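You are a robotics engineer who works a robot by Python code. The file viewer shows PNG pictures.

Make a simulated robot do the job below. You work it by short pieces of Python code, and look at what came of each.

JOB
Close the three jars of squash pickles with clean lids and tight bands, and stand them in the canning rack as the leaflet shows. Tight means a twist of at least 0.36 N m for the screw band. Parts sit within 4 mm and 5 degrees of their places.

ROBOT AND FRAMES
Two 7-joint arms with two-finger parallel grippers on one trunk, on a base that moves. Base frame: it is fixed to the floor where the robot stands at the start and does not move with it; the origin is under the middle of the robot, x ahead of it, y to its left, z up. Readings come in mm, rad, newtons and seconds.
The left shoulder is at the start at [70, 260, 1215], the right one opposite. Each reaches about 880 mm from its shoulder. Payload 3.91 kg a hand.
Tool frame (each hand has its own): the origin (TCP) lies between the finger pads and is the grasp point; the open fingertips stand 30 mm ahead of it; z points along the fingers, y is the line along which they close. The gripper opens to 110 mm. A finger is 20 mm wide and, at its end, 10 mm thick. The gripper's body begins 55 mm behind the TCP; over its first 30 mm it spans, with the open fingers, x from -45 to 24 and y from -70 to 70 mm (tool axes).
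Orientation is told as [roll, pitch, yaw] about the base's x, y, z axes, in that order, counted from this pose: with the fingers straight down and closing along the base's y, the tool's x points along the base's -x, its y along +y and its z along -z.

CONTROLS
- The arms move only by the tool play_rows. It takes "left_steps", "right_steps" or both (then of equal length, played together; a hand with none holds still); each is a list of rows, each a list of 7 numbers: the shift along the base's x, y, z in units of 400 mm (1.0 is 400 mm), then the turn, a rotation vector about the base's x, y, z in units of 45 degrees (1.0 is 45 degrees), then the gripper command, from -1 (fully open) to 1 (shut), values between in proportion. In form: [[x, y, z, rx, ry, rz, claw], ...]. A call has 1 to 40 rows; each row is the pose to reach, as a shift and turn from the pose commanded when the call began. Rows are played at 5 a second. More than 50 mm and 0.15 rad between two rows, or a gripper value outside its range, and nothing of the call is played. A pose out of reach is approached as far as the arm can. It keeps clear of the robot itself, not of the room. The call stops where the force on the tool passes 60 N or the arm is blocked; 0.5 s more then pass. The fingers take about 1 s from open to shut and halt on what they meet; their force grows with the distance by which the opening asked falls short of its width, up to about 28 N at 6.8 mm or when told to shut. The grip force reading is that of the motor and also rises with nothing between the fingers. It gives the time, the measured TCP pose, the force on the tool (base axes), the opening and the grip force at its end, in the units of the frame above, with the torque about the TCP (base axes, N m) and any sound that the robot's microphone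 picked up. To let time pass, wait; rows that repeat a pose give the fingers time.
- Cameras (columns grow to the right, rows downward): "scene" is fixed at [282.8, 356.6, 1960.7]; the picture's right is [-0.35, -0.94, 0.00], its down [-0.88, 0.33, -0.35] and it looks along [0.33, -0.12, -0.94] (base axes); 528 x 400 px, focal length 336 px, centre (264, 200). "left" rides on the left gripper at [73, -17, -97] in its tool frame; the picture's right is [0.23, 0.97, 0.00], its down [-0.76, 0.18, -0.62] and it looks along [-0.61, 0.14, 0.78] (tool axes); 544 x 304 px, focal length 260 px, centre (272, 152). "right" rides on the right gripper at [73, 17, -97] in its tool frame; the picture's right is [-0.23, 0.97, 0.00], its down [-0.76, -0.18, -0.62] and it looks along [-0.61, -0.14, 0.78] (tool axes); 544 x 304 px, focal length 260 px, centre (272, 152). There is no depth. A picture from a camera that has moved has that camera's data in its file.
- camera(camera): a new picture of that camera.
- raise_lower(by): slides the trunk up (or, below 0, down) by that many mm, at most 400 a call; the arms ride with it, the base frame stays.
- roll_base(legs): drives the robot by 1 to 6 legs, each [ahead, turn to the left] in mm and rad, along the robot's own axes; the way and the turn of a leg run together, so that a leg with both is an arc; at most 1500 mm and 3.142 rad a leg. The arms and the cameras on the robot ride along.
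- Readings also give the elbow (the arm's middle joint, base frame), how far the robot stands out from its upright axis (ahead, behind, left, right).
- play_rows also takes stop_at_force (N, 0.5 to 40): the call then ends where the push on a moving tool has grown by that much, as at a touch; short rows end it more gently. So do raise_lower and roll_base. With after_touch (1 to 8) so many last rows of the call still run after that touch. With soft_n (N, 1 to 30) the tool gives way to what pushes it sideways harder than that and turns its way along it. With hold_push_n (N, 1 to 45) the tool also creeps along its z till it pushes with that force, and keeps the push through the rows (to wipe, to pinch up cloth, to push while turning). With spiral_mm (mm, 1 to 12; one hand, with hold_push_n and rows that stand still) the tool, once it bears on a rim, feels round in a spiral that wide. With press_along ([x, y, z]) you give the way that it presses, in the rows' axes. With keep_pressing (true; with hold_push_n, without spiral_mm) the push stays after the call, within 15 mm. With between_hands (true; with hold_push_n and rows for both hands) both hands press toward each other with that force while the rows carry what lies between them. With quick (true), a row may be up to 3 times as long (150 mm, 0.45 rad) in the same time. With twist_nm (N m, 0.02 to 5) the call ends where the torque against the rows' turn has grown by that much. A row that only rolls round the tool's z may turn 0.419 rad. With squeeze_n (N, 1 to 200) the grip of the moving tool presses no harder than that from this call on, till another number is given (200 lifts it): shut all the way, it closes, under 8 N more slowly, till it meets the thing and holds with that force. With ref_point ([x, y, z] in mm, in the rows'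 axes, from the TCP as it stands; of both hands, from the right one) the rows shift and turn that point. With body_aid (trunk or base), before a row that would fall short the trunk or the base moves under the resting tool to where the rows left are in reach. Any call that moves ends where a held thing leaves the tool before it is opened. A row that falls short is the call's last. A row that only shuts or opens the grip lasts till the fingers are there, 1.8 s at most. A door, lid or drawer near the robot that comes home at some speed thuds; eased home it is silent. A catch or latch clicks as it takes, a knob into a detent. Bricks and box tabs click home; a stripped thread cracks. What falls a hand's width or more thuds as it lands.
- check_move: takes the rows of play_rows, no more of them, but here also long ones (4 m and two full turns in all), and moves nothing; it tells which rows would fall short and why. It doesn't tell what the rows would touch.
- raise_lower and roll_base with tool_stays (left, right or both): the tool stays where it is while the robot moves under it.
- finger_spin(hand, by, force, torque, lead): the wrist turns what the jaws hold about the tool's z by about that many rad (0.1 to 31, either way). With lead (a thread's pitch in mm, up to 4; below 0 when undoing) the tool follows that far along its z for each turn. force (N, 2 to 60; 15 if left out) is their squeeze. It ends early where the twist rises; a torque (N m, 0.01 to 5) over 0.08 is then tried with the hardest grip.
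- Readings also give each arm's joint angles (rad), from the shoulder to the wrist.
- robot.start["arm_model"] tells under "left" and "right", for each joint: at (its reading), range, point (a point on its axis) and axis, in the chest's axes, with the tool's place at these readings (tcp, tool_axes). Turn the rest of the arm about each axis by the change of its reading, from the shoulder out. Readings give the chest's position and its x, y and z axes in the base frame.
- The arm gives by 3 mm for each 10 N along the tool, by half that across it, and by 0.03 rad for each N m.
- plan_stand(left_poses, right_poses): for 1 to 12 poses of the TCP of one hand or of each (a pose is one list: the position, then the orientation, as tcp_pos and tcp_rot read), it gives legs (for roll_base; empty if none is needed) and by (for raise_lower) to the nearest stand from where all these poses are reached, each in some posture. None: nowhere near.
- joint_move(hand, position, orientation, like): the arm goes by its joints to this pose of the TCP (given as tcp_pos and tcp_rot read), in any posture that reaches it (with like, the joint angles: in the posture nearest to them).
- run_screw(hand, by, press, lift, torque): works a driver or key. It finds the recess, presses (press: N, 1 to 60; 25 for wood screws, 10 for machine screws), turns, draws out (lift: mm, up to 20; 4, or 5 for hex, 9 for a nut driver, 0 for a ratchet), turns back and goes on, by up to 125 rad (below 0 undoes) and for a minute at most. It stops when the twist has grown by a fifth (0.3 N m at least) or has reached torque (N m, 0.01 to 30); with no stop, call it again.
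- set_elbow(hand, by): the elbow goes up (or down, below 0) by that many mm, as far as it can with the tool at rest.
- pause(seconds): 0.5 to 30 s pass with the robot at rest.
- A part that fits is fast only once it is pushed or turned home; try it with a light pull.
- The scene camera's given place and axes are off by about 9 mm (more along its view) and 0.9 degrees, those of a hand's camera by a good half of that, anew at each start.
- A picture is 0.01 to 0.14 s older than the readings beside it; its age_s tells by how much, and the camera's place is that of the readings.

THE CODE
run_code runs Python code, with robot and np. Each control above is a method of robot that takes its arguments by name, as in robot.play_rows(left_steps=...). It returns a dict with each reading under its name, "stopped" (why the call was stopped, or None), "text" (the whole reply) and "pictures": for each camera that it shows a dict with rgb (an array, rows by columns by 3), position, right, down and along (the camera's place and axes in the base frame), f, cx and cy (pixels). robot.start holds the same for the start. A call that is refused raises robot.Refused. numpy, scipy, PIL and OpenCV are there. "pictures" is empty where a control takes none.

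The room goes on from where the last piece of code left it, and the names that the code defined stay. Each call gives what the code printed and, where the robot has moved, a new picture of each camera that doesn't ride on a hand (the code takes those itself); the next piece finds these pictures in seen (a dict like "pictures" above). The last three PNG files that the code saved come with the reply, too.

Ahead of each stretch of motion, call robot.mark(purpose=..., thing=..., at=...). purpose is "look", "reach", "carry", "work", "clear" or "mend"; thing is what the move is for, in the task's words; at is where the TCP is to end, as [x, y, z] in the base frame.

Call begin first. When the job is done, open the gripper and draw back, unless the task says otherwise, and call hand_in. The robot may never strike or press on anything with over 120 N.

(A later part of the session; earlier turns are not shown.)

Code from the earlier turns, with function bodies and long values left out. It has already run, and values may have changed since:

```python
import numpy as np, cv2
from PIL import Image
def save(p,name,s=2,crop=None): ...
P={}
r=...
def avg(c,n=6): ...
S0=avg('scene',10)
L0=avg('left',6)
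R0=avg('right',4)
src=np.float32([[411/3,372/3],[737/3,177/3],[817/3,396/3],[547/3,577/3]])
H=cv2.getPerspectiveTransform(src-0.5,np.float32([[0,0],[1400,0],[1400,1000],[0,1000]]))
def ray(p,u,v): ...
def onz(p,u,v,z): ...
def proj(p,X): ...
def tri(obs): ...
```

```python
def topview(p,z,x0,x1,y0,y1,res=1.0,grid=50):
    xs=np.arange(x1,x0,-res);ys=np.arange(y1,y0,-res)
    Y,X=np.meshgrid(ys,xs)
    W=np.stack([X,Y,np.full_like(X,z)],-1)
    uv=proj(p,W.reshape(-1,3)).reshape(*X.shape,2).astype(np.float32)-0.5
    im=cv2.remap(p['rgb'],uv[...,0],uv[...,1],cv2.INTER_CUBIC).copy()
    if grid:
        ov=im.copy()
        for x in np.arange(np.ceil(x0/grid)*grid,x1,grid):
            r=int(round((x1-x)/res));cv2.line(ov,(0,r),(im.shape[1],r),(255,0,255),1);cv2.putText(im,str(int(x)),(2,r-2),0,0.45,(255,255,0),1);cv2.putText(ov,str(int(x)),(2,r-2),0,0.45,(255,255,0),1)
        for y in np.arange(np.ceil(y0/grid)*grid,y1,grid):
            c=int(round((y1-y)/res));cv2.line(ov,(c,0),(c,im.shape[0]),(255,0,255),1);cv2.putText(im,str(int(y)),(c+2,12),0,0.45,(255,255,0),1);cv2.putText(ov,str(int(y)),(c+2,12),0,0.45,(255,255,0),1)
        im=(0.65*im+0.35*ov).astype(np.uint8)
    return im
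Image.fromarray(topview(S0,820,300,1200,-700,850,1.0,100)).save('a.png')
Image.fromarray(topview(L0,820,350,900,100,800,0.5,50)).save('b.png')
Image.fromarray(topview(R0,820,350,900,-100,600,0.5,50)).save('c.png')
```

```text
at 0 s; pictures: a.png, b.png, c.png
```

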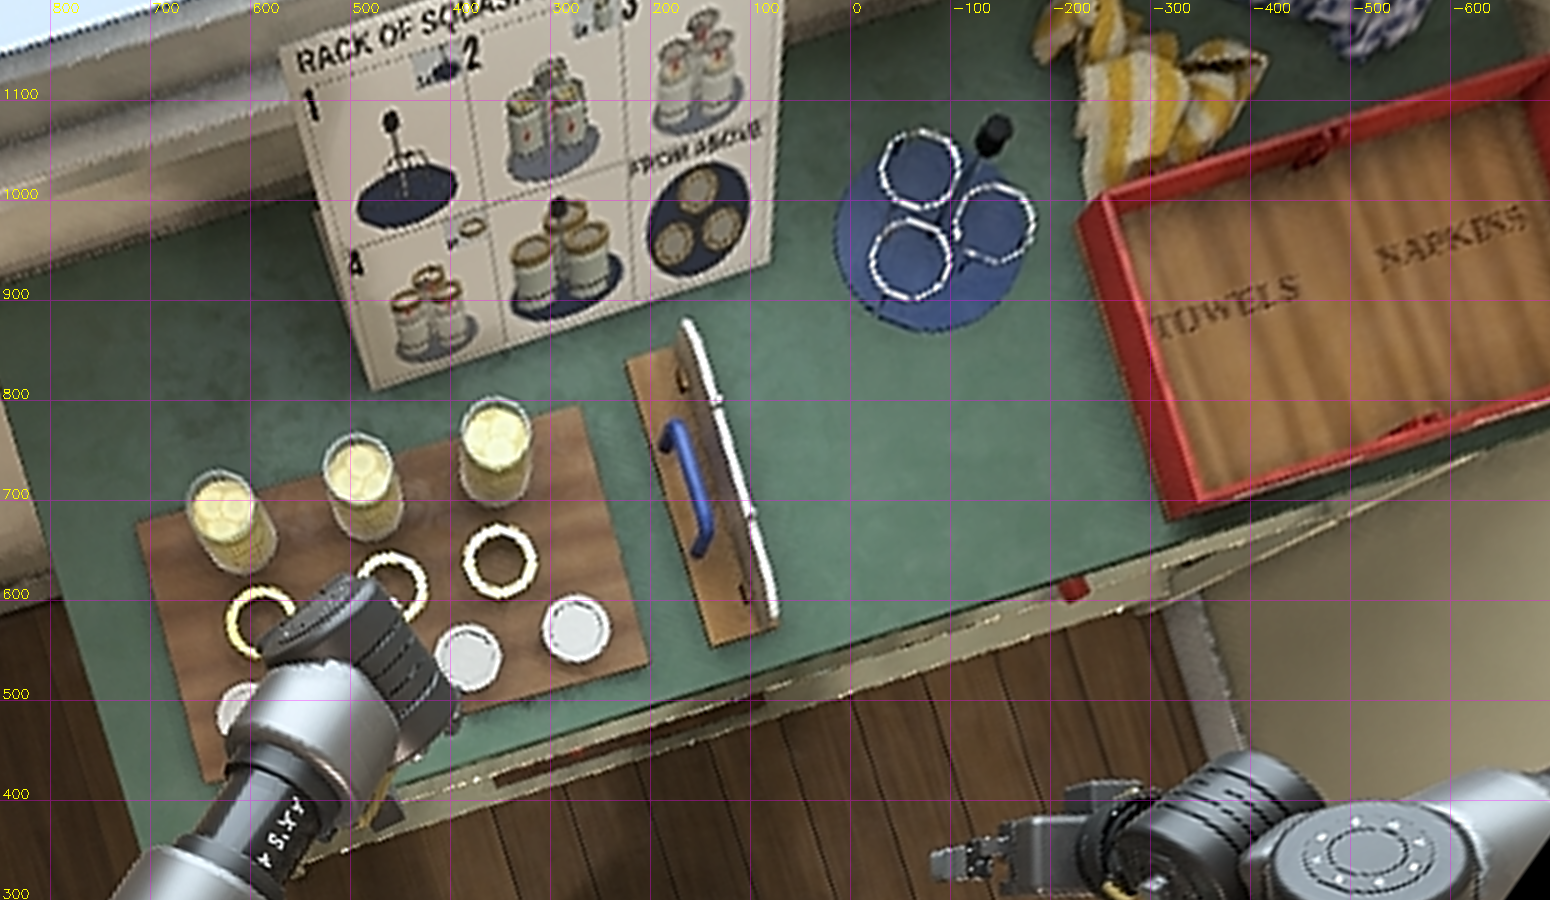

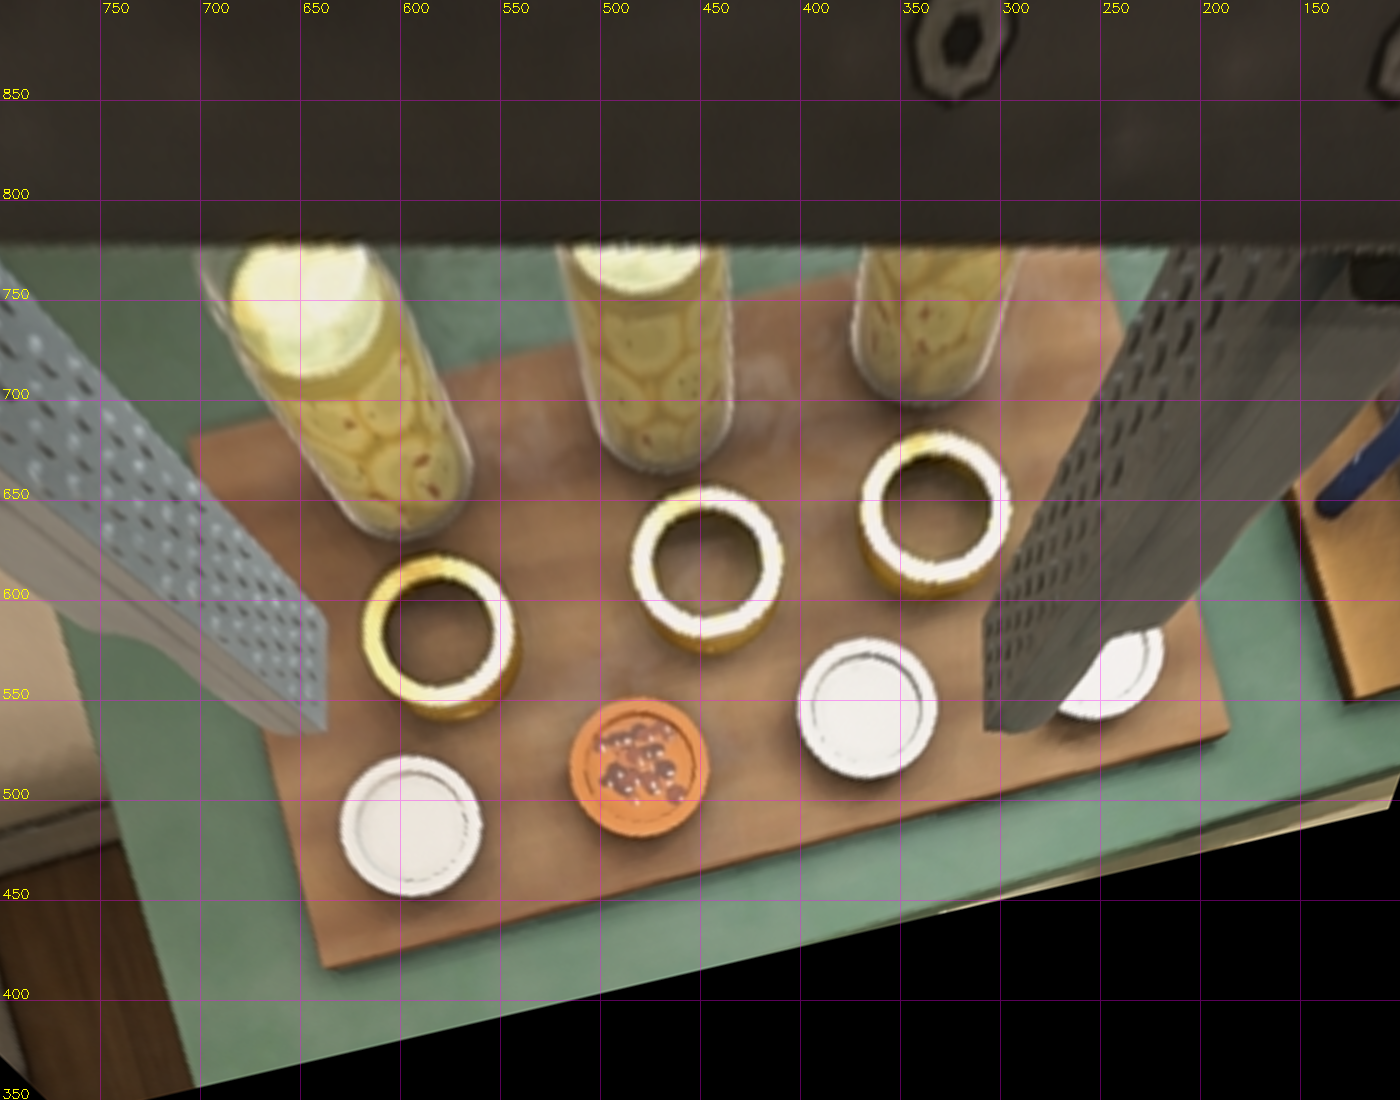

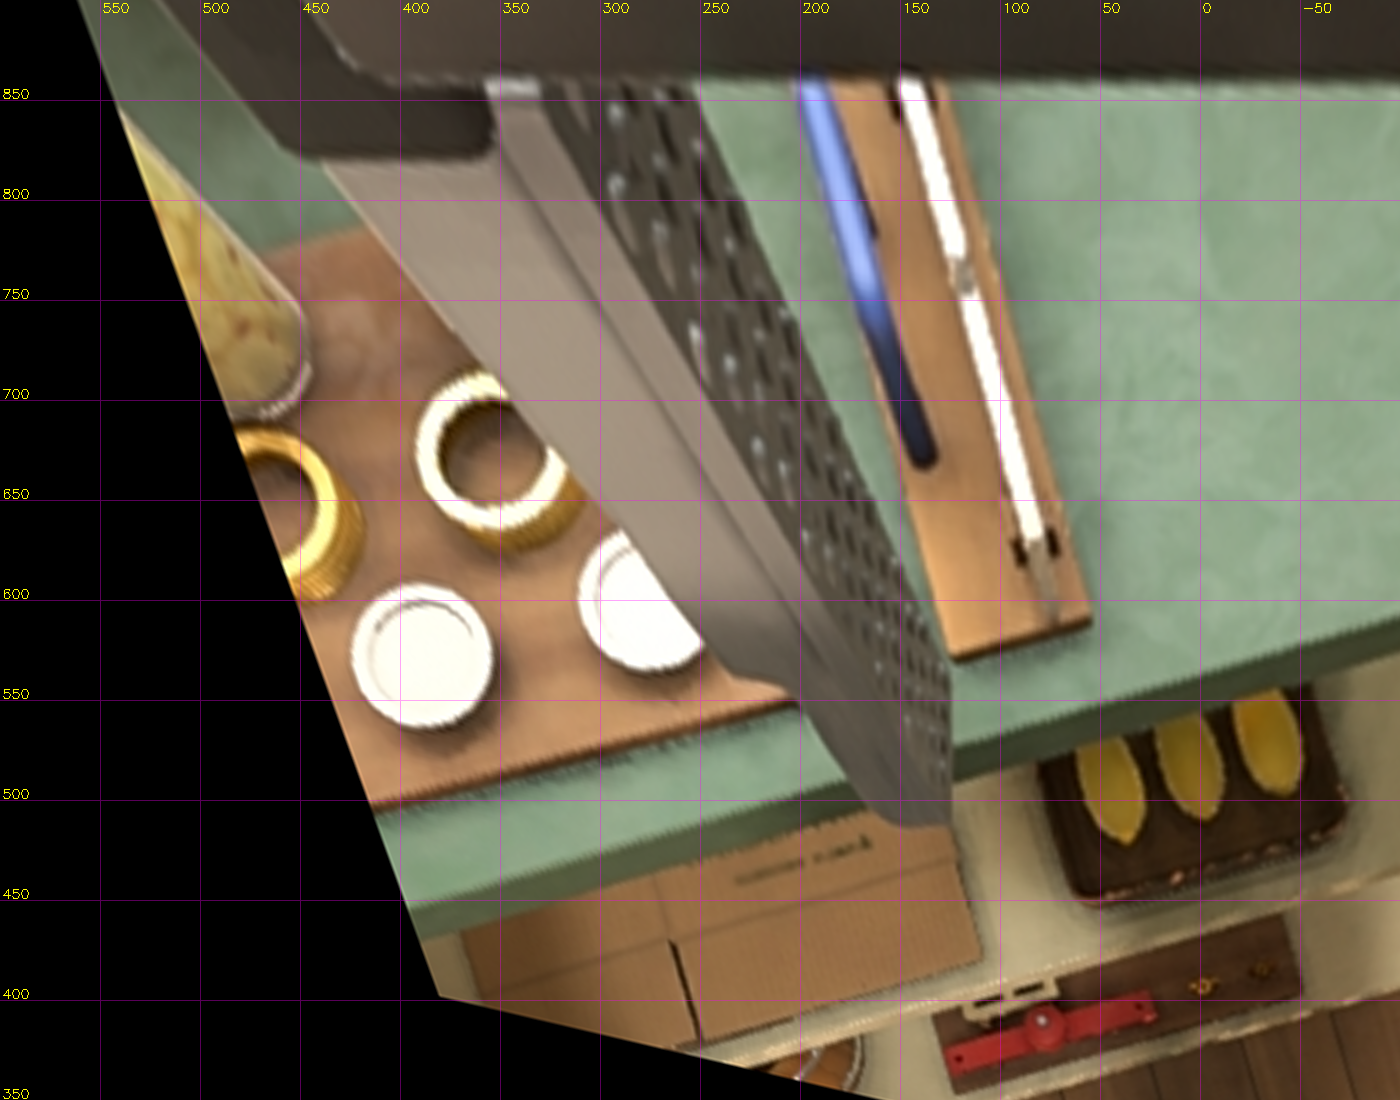

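```python
from scipy.optimize import least_squares
from scipy.spatial.transform import Rotation as Rot
save(S0,'a.png',6,(270,270,440,400))
pts=np.array([[880,1070],[890,1010],[925,950],[975,910],[1040,893],[1100,903],[1160,945],[1200,1005]])/3
for z in [100,200,250,300,350,400]:
    W=np.array([onz(S0,u,v,z)[:2] for u,v in pts])
    s=least_squares(lambda q:np.linalg.norm(W-q[:2],axis=1)-q[2],[0,0,250]);print(z,s.x.round(0))
TH=np.radians(14.5)
def t2b(u,v): return np.array([np.cos(TH)*u-np.sin(TH)*v,np.sin(TH)*u+np.cos(TH)*v])
def b2t(p): return np.array([np.cos(TH)*p[0]+np.sin(TH)*p[1],-np.sin(TH)*p[0]+np.cos(TH)*p[1]])
for z in [0,50,100,150]:
    print(z,[b2t(onz(R0,u/2,v/2,z)).round() for u,v in [(330,232),(545,120),(740,12)]])
print('edge',[b2t(onz(S0,u/3,v/3,815)).round() for u,v in [(700,870),(1180,475)]])
AM=robot.start['arm_model']
def fk(hand,q):
    m=AM[hand];R=np.eye(3);t=np.zeros(3);pts=[];axs=[]
    for i in range(7):
        a=np.array(m['axis'][i]);a=a/np.linalg.norm(a);p=np.array(m['point'][i])
        pts.append(R@p+t);axs.append(R@a)
        Ri=Rot.from_rotvec(a*(q[i]-m['at'][i])).as_matrix()
        t=R@(p-Ri@p)+t;R=R@Ri
    return R@np.array(m['tcp'])+t,R@np.array(m['tool_axes']).T,np.array(pts),np.array(axs)
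for h in ['left','right']:
    p,R,pts,axs=fk(h,[0,0,0,0.035,0,0,0]);print(h,p.round(),R.round(2),pts.round(),axs.round(2))
```

```text
100 [-12.  -1. 286.]
200 [  4.  18. 271.]
250 [ 12.  28. 263.]
300 [ 20.  37. 255.]
350 [ 28.  47. 248.]
400 [ 35.  57. 240.]
0 [array([ 623., -961.]), array([ 625., -275.]), array([614., 208.])]
50 [array([ 607., -926.]), array([ 610., -267.]), array([599., 197.])]
100 [array([ 592., -891.]), array([ 594., -259.]), array([584., 186.])]
150 [array([ 577., -856.]), array([ 579., -251.]), array([569., 176.])]
edge [array([509., 296.]), array([ 570., -471.])]
left [  88.  260. -879.] [[-1.    0.    0.04]
 [ 0.    1.    0.  ]
 [-0.04  0.   -1.  ]] [[  70.  188.    0.]
 [  70.  260.    0.]
 [  70.  260. -113.]
 [ 101.  260. -378.]
 [  78.  260. -611.]
 [  81.  260. -689.]
 [  83.  260. -744.]] [[ 0.   -1.   -0.  ]
 [ 1.    0.    0.  ]
 [-0.   -0.    1.  ]
 [-0.   -1.   -0.  ]
 [ 1.   -0.    0.04]
 [ 0.   -1.   -0.  ]
 [-0.04 -0.    1.  ]]
right [  88. -260. -879.] [[-1.   -0.    0.04]
 [-0.    1.    0.  ]
 [-0.04  0.   -1.  ]] [[  70. -188.    0.]
 [  70. -260.   -0.]
 [  70. -260. -114.]
 [ 101. -260. -378.]
 [  78. -260. -611.]
 [  81. -260. -689.]
 [  83. -260. -744.]] [[ 0.   -1.   -0.  ]
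 [-1.   -0.   -0.  ]
 [ 0.    0.   -1.  ]
 [-0.   -1.   -0.  ]
 [-1.   -0.   -0.04]
 [ 0.   -1.   -0.  ]
 [ 0.04  0.   -1.  ]]
at 0 s; pictures: a.png
```

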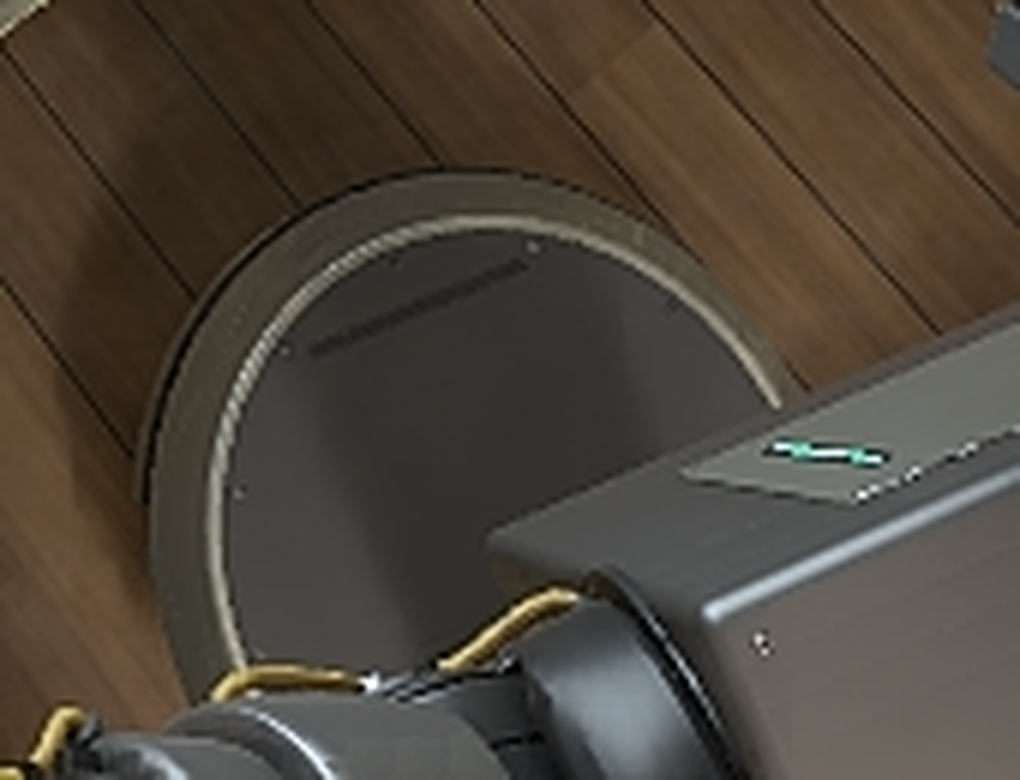

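```python
R00=np.diag([-1.,1,-1])
def Rz(a): return Rot.from_euler('z',a).as_matrix()
def rpy2R(r): return Rot.from_euler('xyz',r).as_matrix()@R00
def R2rpy(R): return Rot.from_matrix(R@R00.T).as_euler('xyz')
def Rdown(yaw): return Rz(yaw)@R00
def Rside(az,tilt):
    z=np.array([np.cos(az)*np.cos(tilt),np.sin(az)*np.cos(tilt),-np.sin(tilt)])
    x=np.array([np.cos(az)*np.sin(tilt),np.sin(az)*np.sin(tilt),np.cos(tilt)])
    return np.stack([x,np.cross(z,x),z],1)
def ik(hand,p,R,q0,it=60,free7=False):
    rg=np.array(AM[hand]['range']);q=np.array(q0,float);mid=rg.mean(1);hw=(rg[:,1]-rg[:,0])/2
    if free7: rg=rg.copy();rg[6]=[-9,9]
    for k in range(it):
        t,Rt,pts,axs=fk(hand,q)
        e=np.r_[(p-t)/300,Rot.from_matrix(R@Rt.T).as_rotvec()]
        J=np.vstack([np.cross(axs,t-pts).T/300,axs.T])
        Ji=J.T@np.linalg.inv(J@J.T+1e-3*np.eye(6))
        g=-((q-mid)/hw)**5*0.15;g[6]=0
        dq=Ji@e+(np.eye(7)-Ji@J)@g*(k<it-15)
        dq*=min(1,0.3/max(1e-9,abs(dq).max()));q=np.clip(q+dq,rg[:,0],rg[:,1])
    t,Rt,pts,axs=fk(hand,q)
    return q,np.linalg.norm(p-t),pts
qR0=np.array(AM['right']['at']);qL0=np.array(AM['left']['at'])
def test(ub,vb,th,cz=1215):
    th=np.radians(th);C=Rz(-th)
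    def f(u,v,z): return C@np.array([u-ub,v-vb,z-cz])
    print('stand',ub,vb,np.degrees(th).round(),cz)
    q=qR0
    for n,u,v,z in [('lidL',620,453,855),('jarL',794,414,940),('bandL',705,416,855),('lidM',620,217,855),('jarM',796,279,940),('lidR',620,101,855),('jarR',797,145,940),('over',850,-60,1080),('C',882,-282,940),('A',963,-311,940),('Aup',963,-311,1020),('B',897,-367,940)]:
        q,e,pts=ik('right',f(u,v,z),C@Rdown(0),q,free7=True);print(' R',n,q.round(2),round(e,1),'elb',(Rz(th)@pts[3]+[ub,vb,cz]).round())
    q=np.array([0.3,0.6,-0.3,1.5,0,0,0.])
    for n,u,v,az in [('jarL',794,414,-45),('jarM',796,279,-50),('jarR',797,145,-55)]:
        Rr=Rside(np.radians(az),np.radians(8))
        q,e,pts=ik('left',f(*(np.array([u,v,875])-15*Rr[:,2])),C@Rr,q,free7=True);print(' L',n,q.round(2),round(e,1),'elb',(Rz(th)@pts[3]+[ub,vb,cz]).round())
test(235,180,30);test(235,130,22)
print('left wall corner',b2t(onz(S0,8,347,0)))
```

```text
stand 235 180 30.0 1215
 R lidL [ 1.58 -0.16 -1.96  1.45 -1.18  0.06 -2.57] 0.0 elb [ 701.  250. 1208.]
 R jarL [ 1.76  0.04 -2.04  1.21 -1.2   0.33 -3.  ] 0.0 elb [ 744.  188. 1272.]
 R bandL [ 1.59  0.01 -1.97  1.41 -1.18  0.08 -2.77] 0.0 elb [ 741.  200. 1209.]
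 R lidM [ 1.61  0.33 -2.06  2.3  -1.18 -0.28 -2.29] 0.0 elb [ 792.   88. 1214.]
 R jarM [ 1.81  0.41 -2.02  1.72 -1.19  0.16 -2.9 ] 0.0 elb [ 793.   56. 1286.]
 R lidR [ 1.58  0.62 -2.16  2.51 -1.21 -0.47 -2.35] 10.6 elb [ 805.  -21. 1202.]
 R jarR [ 1.84  0.77 -2.03  2.02 -1.25  0.06 -2.98] 0.0 elb [ 794.  -78. 1280.]
 R over [ 2.58  1.13 -2.51  1.91 -1.47  0.36 -3.58] 0.7 elb [ 693. -241. 1354.]
 R C [ 1.69  1.54 -1.72  1.31 -1.47  0.01 -4.43] 19.6 elb [ 650. -317. 1215.]
 R A [ 1.71  1.18 -2.06  0.54 -1.43  0.34 -4.82] 0.0 elb [ 742. -221. 1224.]
 R Aup [ 2.06  1.12 -2.51  0.57 -1.47  0.52 -4.81] 4.8 elb [ 740. -213. 1279.]
 R B [ 1.78  1.47 -1.89  0.82 -1.47  0.09 -4.84] 10.5 elb [ 672. -299. 1220.]
 L jarL [ 0.93  0.33 -1.44  1.29 -0.09  0.32 -2.21] 0.0 elb [ 377.  670. 1000.]
 L jarM [ 0.85  0.12 -1.37  1.28 -0.19  0.18 -2.33] 0.0 elb [410. 597. 970.]
 L jarR [ 0.81 -0.15 -1.39  1.12 -0.21  0.13 -2.41] 0.0 elb [444. 502. 965.]
stand 235 130 22.0 1215
 R lidL [ 1.5  -0.4  -1.92  0.89 -1.29  0.14 -2.92] 51.3 elb [ 643.  202. 1180.]
 R jarL [ 1.74 -0.4  -2.47  0.65 -0.98  0.83 -3.04] 21.9 elb [ 650.  196. 1248.]
 R bandL [ 1.53 -0.37 -1.99  0.84 -1.23  0.24 -3.07] 0.0 elb [ 654.  193. 1188.]
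 R lidM [ 1.62  0.09 -2.01  2.02 -1.16 -0.14 -2.44] 0.0 elb [ 752.   50. 1219.]
 R jarM [ 1.78  0.07 -2.02  1.36 -1.19  0.29 -3.03] 0.0 elb [ 743.   57. 1279.]
 R lidR [ 1.6   0.36 -2.07  2.33 -1.18 -0.3  -2.43] 0.0 elb [ 775.  -49. 1213.]
 R jarR [ 1.81  0.43 -2.02  1.76 -1.19  0.15 -3.01] 0.0 elb [ 770.  -76. 1287.]
 R over [ 2.25  0.84 -2.21  1.79 -1.38  0.4  -3.48] 0.0 elb [ 702. -249. 1370.]
 R C [ 1.84  1.25 -2.    1.39 -1.41  0.11 -4.2 ] 0.0 elb [ 661. -357. 1240.]
 R A [ 1.72  0.97 -2.08  0.7  -1.38  0.35 -4.58] 0.0 elb [ 728. -271. 1234.]
 R Aup [ 1.94  0.92 -2.3   0.7  -1.47  0.47 -4.61] 0.4 elb [ 726. -262. 1286.]
 R B [ 1.79  1.25 -1.99  1.04 -1.42  0.17 -4.55] 0.0 elb [ 662. -356. 1235.]
 L jarL [ 0.89  0.58 -1.38  1.39 -0.06  0.35 -2.19] 0.0 elb [ 378.  663. 1009.]
 L jarM [ 0.82  0.37 -1.31  1.44 -0.16  0.17 -2.3 ] 0.0 elb [413. 601. 973.]
 L jarR [ 0.79  0.12 -1.3   1.35 -0.21  0.08 -2.39] 0.0 elb [451. 513. 953.]
left wall corner [1053.89464551 1465.29572518]
at 0 s; pictures: none, as the robot has not moved
```

```python
save(S0,'a.png',6,(190,140,440,340))
for z in [0,50,100,150,200,300]:
    print(z,[b2t(onz(S0,u/3,v/3,z)).round() for u,v in [(745,886),(900,762),(1200,535)]])
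def legs_end(legs,s=(0,0,0)):
    x,y,h=s
    for d,a in legs:
        c=d*(np.sinc(a/2/np.pi));x+=c*np.cos(h+a/2);y+=c*np.sin(h+a/2);h+=a
    return np.array([x,y,h])
goal=np.r_[t2b(228,165),TH+np.radians(27)]
s=least_squares(lambda q:(legs_end([[30,q[0]],[q[1],q[2]]],(-0.8,-1.7,0))-goal)*[1,1,300],[1,270,-.3]);print(goal,s.x)
LEGS=[[30,float(s.x[0])],[float(s.x[1]),float(s.x[2])]]
test(228,165,27);test(228,165,27,1265)
```

```text
0 [array([541., 258.]), array([ 562., -122.]), array([ 587., -939.])]
50 [array([536., 259.]), array([ 557., -112.]), array([ 581., -908.])]
100 [array([532., 259.]), array([ 552., -102.]), array([ 575., -877.])]
150 [array([527., 260.]), array([547., -91.]), array([ 570., -846.])]
200 [array([523., 260.]), array([542., -81.]), array([ 564., -815.])]
300 [array([514., 261.]), array([532., -61.]), array([ 553., -753.])]
[179.42496134 216.83100159   0.72431164] [  1.10929622 258.0341659   -0.38498458]
stand 228 165 27.0 1215
 R lidL [ 1.57 -0.26 -1.95  1.28 -1.2   0.1  -2.69] 0.0 elb [ 672.  238. 1202.]
 R jarL [ 1.73 -0.11 -2.07  0.98 -1.22  0.42 -3.12] 0.0 elb [ 708.  194. 1261.]
 R bandL [ 1.57 -0.1  -1.97  1.23 -1.19  0.13 -2.88] 0.0 elb [ 711.  194. 1202.]
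 R lidM [ 1.61  0.27 -2.04  2.19 -1.17 -0.23 -2.37] 0.0 elb [ 774.   69. 1216.]
 R jarM [ 1.8   0.29 -2.02  1.58 -1.19  0.21 -2.96] 0.0 elb [ 770.   56. 1285.]
 R lidR [ 1.59  0.55 -2.11  2.46 -1.2  -0.39 -2.42] 0.0 elb [ 788.  -40. 1205.]
 R jarR [ 1.83  0.65 -2.03  1.91 -1.22  0.1  -3.01] 0.0 elb [ 780.  -77. 1283.]
 R over [ 2.38  1.04 -2.31  1.84 -1.47  0.36 -3.57] 0.1 elb [ 695. -243. 1354.]
 R C [ 1.83  1.42 -1.93  1.3  -1.47  0.06 -4.36] 3.9 elb [ 652. -326. 1226.]
 R A [ 1.7   1.06 -2.15  0.52 -1.39  0.43 -4.76] 0.0 elb [ 738. -223. 1226.]
 R Aup [ 1.96  1.   -2.47  0.52 -1.47  0.59 -4.78] 0.8 elb [ 739. -213. 1276.]
 R B [ 1.77  1.36 -1.94  0.85 -1.47  0.14 -4.76] 1.1 elb [ 668. -312. 1225.]
 L jarL [ 0.93  0.4  -1.42  1.31 -0.08  0.33 -2.2 ] 0.0 elb [ 377.  667. 1003.]
 L jarM [ 0.85  0.19 -1.35  1.31 -0.18  0.18 -2.32] 0.0 elb [410. 597. 972.]
 L jarR [ 0.82 -0.07 -1.36  1.17 -0.21  0.12 -2.4 ] 0.0 elb [446. 504. 963.]
stand 228 165 27.0 1265
 R lidL [ 1.42 -0.26 -1.93  1.15 -1.22 -0.   -2.8 ] 0.0 elb [ 665.  237. 1202.]
 R jarL [ 1.61 -0.12 -2.03  0.89 -1.23  0.32 -3.18] 0.0 elb [ 707.  199. 1268.]
 R bandL [ 1.44 -0.12 -1.93  1.11 -1.21  0.03 -2.99] 0.0 elb [ 703.  196. 1204.]
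 R lidM [ 1.47  0.28 -2.04  2.08 -1.18 -0.33 -2.47] 0.0 elb [ 771.   63. 1213.]
 R jarM [ 1.67  0.29 -1.99  1.52 -1.18  0.12 -3.01] 0.0 elb [ 775.   60. 1291.]
 R lidR [ 1.42  0.58 -2.08  2.33 -1.21 -0.49 -2.54] 0.0 elb [ 782.  -51. 1200.]
 R jarR [ 1.69  0.65 -1.99  1.85 -1.21 -0.   -3.06] 0.0 elb [ 785.  -74. 1290.]
 R over [ 2.2   1.1  -2.19  1.85 -1.45  0.25 -3.55] 0.0 elb [ 706. -248. 1365.]
 R C [ 1.55  1.41 -1.78  1.28 -1.35  0.06 -4.36] 0.0 elb [ 656. -323. 1257.]
 R A [ 1.55  1.04 -2.1   0.49 -1.28  0.47 -4.72] 0.0 elb [ 741. -217. 1244.]
 R Aup [ 1.8   1.05 -2.22  0.52 -1.44  0.45 -4.78] 0.0 elb [ 738. -221. 1294.]
 R B [ 1.52  1.35 -1.81  0.84 -1.34  0.18 -4.73] 0.0 elb [ 672. -308. 1252.]
 L jarL [ 0.89  0.34 -1.48  1.14 -0.01  0.44 -2.22] 0.0 elb [ 383.  645. 1035.]
 L jarM [ 0.81  0.14 -1.39  1.15 -0.13  0.3  -2.37] 0.0 elb [ 409.  576. 1008.]
 L jarR [ 0.77 -0.12 -1.39  0.99 -0.18  0.26 -2.47] 0.0 elb [ 440.  481. 1001.]
at 0 s; pictures: a.png
```

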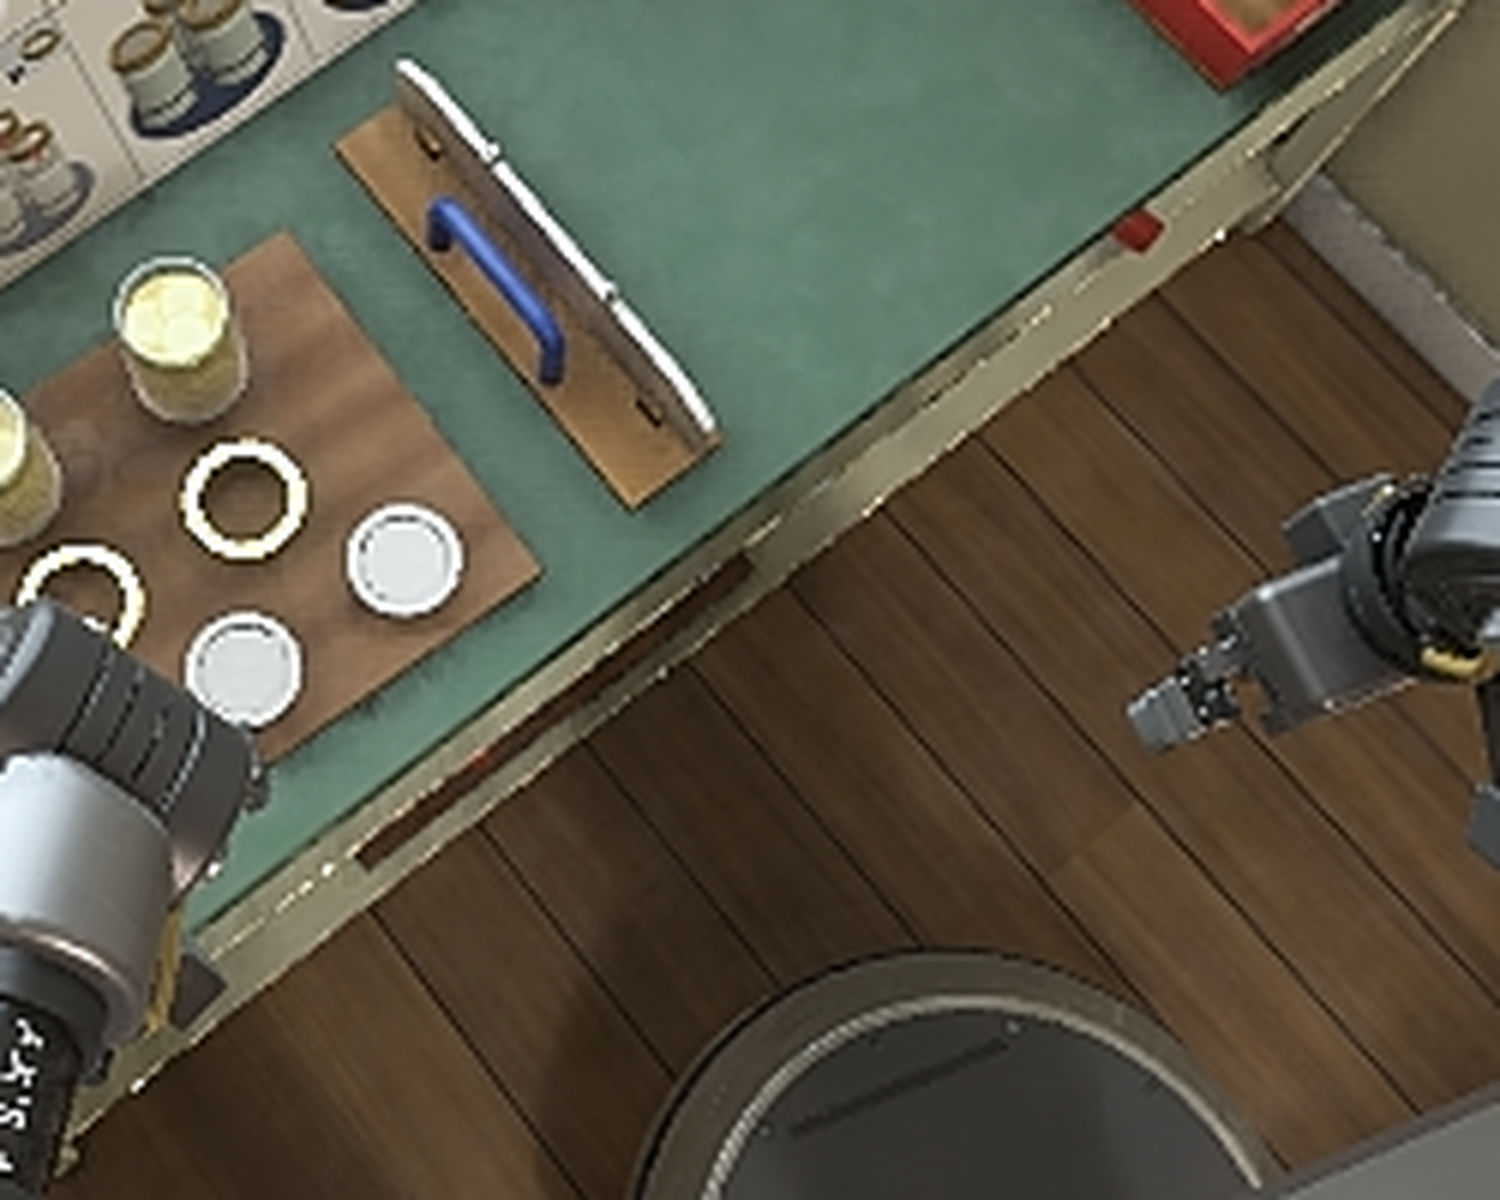

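```python
goal=np.r_[t2b(215,160),TH+np.radians(29)]
s=least_squares(lambda q:(legs_end([[30,q[0]],[q[1],q[2]]],(-0.8,-1.7,0))-goal)*[1,1,300],[1,270,-.3]);print(goal,s.x)
LEGS=[[30,float(s.x[0])],[float(s.x[1]),float(s.x[2])]]
e=goal[:2]+Rz(goal[2])[:2,:2]@[316,-28]
robot.mark(purpose='reach',thing='jars and lids on the board',at=[float(e[0]),float(e[1]),1179])
ST=robot.roll_base(legs=LEGS);print(ST['text'])
S1=avg('scene',8);L1=avg('left',4);R1=avg('right',6)
save(S1,'a.png',3);save(R1,'b.png',3);save(L1,'c.png',2)
```

```text
[168.09094203 208.73532333   0.75921822] [  1.10801926 244.39787245  -0.34880103]
clock: 8.0
left_tcp_pos: [-42.6, 627.7, 1093.9]
left_tcp_rot: [-0.006, -0.006, 0.875]
left_wrist_force: [0.4, 0.2, 0.1]
left_wrist_torque: [0.05, 0.01, -0.02]
left_gripper_width: 109.8
left_grasp_force: 0.0
left_joint angles: [-0.473, 2.351, 0.344, 2.012, -1.009, 0.492, 2.471]
left_elbow: [-244.8, 510.5, 1445.0]
right_tcp_pos: [240.1, 235.9, 1180.0]
right_tcp_rot: [-0.001, 0.0, 0.885]
right_wrist_force: [0.2, 0.0, 0.8]
right_wrist_torque: [0.01, 0.01, 0.03]
right_gripper_width: 109.7
right_grasp_force: 0.1
right_joint angles: [2.197, 0.105, -1.344, 2.178, -1.4, 0.663, -2.505]
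right_elbow: [460.4, 125.8, 1440.7]
trunk travel left (down, up): [-725.0, 215.0]
robot x, y, heading: [17.4, 10.5, 0.886]
stands out: [493.0, 284.0, 605.0, 345.0]
chest position: [19.4, 9.0, 1214.5]
chest axes: [[0.6324, 0.7747, -0.0001], [-0.7747, 0.6324, -0.0001], [0.0, 0.0002, 1.0]]
stops so far: 1
stopped in leg 1: the robot was blocked (the scanner: something stands in an arm's way); the commanded pose is now the measured one
at 8 s; pictures: scene, a.png, b.png, c.png
```

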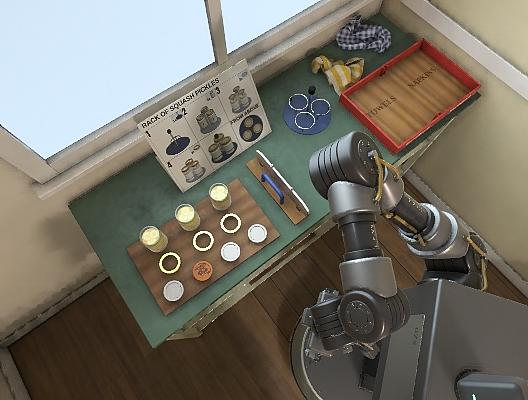

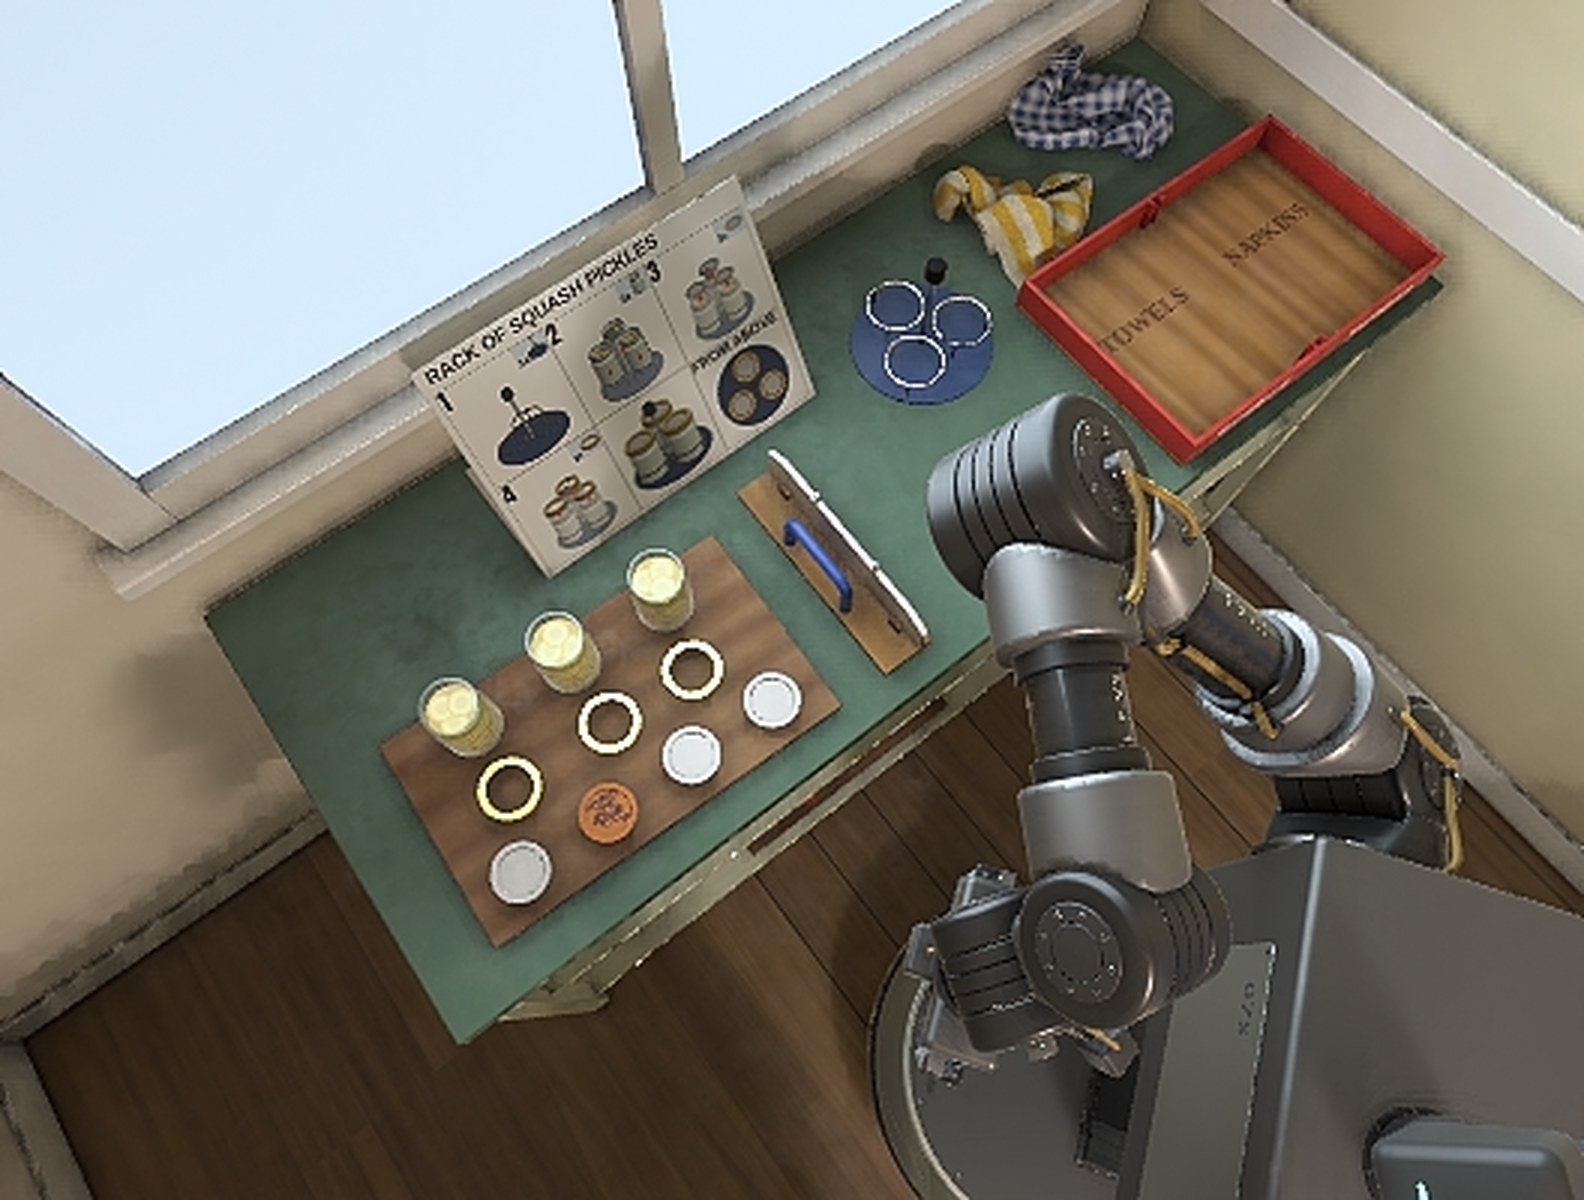

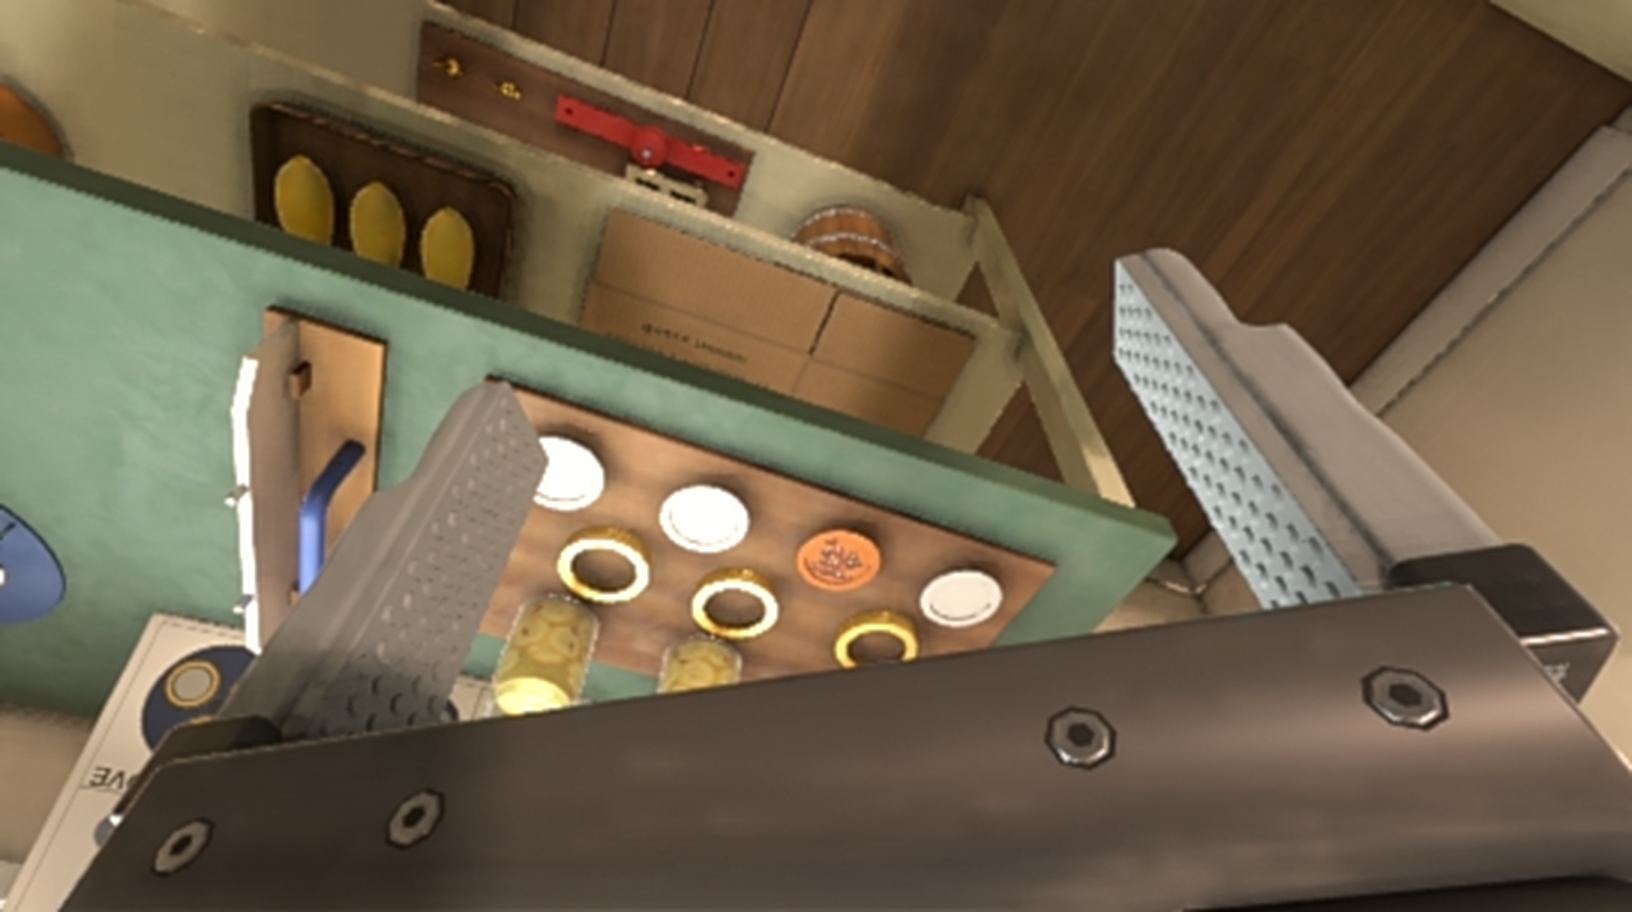

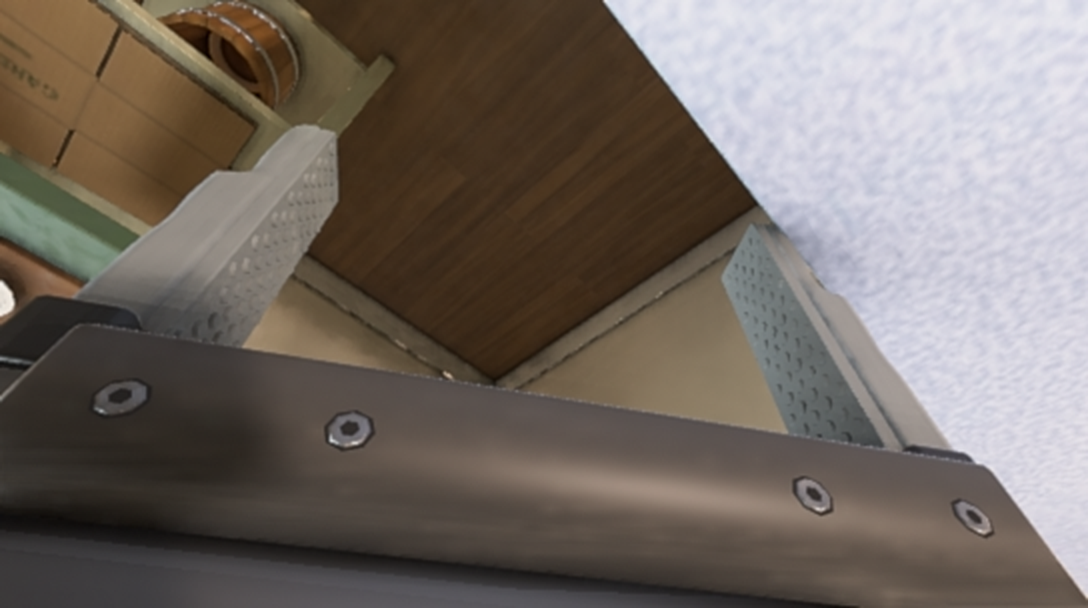

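```python
print({k:v for k,v in L1.items() if k!='rgb'})
for z in [1060,1040,1000,900]:
    print(z,[b2t(onz(L1,u/2,v/2,z)).round() for u,v in [(603,0),(700,125),(760,205),(838,290)]])
print('floor R1',[b2t(onz(R1,u/3,v/3,0)).round() for u,v in [(1490,0),(1632,80),(1600,127),(1350,385)]])
print('floor L1',[b2t(onz(L1,u/2,v/2,0)).round() for u,v in [(755,207),(495,380),(310,255)]])
print('tcp',b2t(ST['left_tcp_pos']),'elbow',b2t(ST['left_elbow']),'cam',b2t(L1['position']),'base',b2t(ST['robot x, y, heading']))
save(L1,'a.png',5,(280,0,544,304))
```

```text
{'position': array([ -76.9,  561.3, 1192.2]), 'right': array([-0.8924,  0.4513, -0.0041]), 'down': array([0.3492, 0.6961, 0.6273]), 'along': array([ 0.286 ,  0.5584, -0.7788]), 'f': 260.2, 'cx': 272.0, 'cy': 152.0, 'age_s': 0.029}
1060 [array([ 70., 586.]), array([ 68., 624.]), array([ 67., 655.]), array([ 63., 700.])]
1040 [array([ 70., 589.]), array([ 68., 634.]), array([ 67., 669.]), array([ 62., 720.])]
1000 [array([ 71., 596.]), array([ 69., 652.]), array([ 68., 698.]), array([ 61., 762.])]
900 [array([ 74., 614.]), array([ 71., 699.]), array([ 69., 768.]), array([ 58., 865.])]
floor R1 [array([  17., 1095.]), array([   7., 1386.]), array([  72., 1408.]), array([ 589., 1425.])]
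floor L1 [array([  88., 1396.]), array([1042., 1418.]), array([1073.,  729.])]
tcp [115.92043906 618.37246204] elbow [-109.18355029  555.53239541] cam [ 66.08774273 562.67549286] base [19.47475899  5.80893815]
at 8 s; pictures: a.png
```

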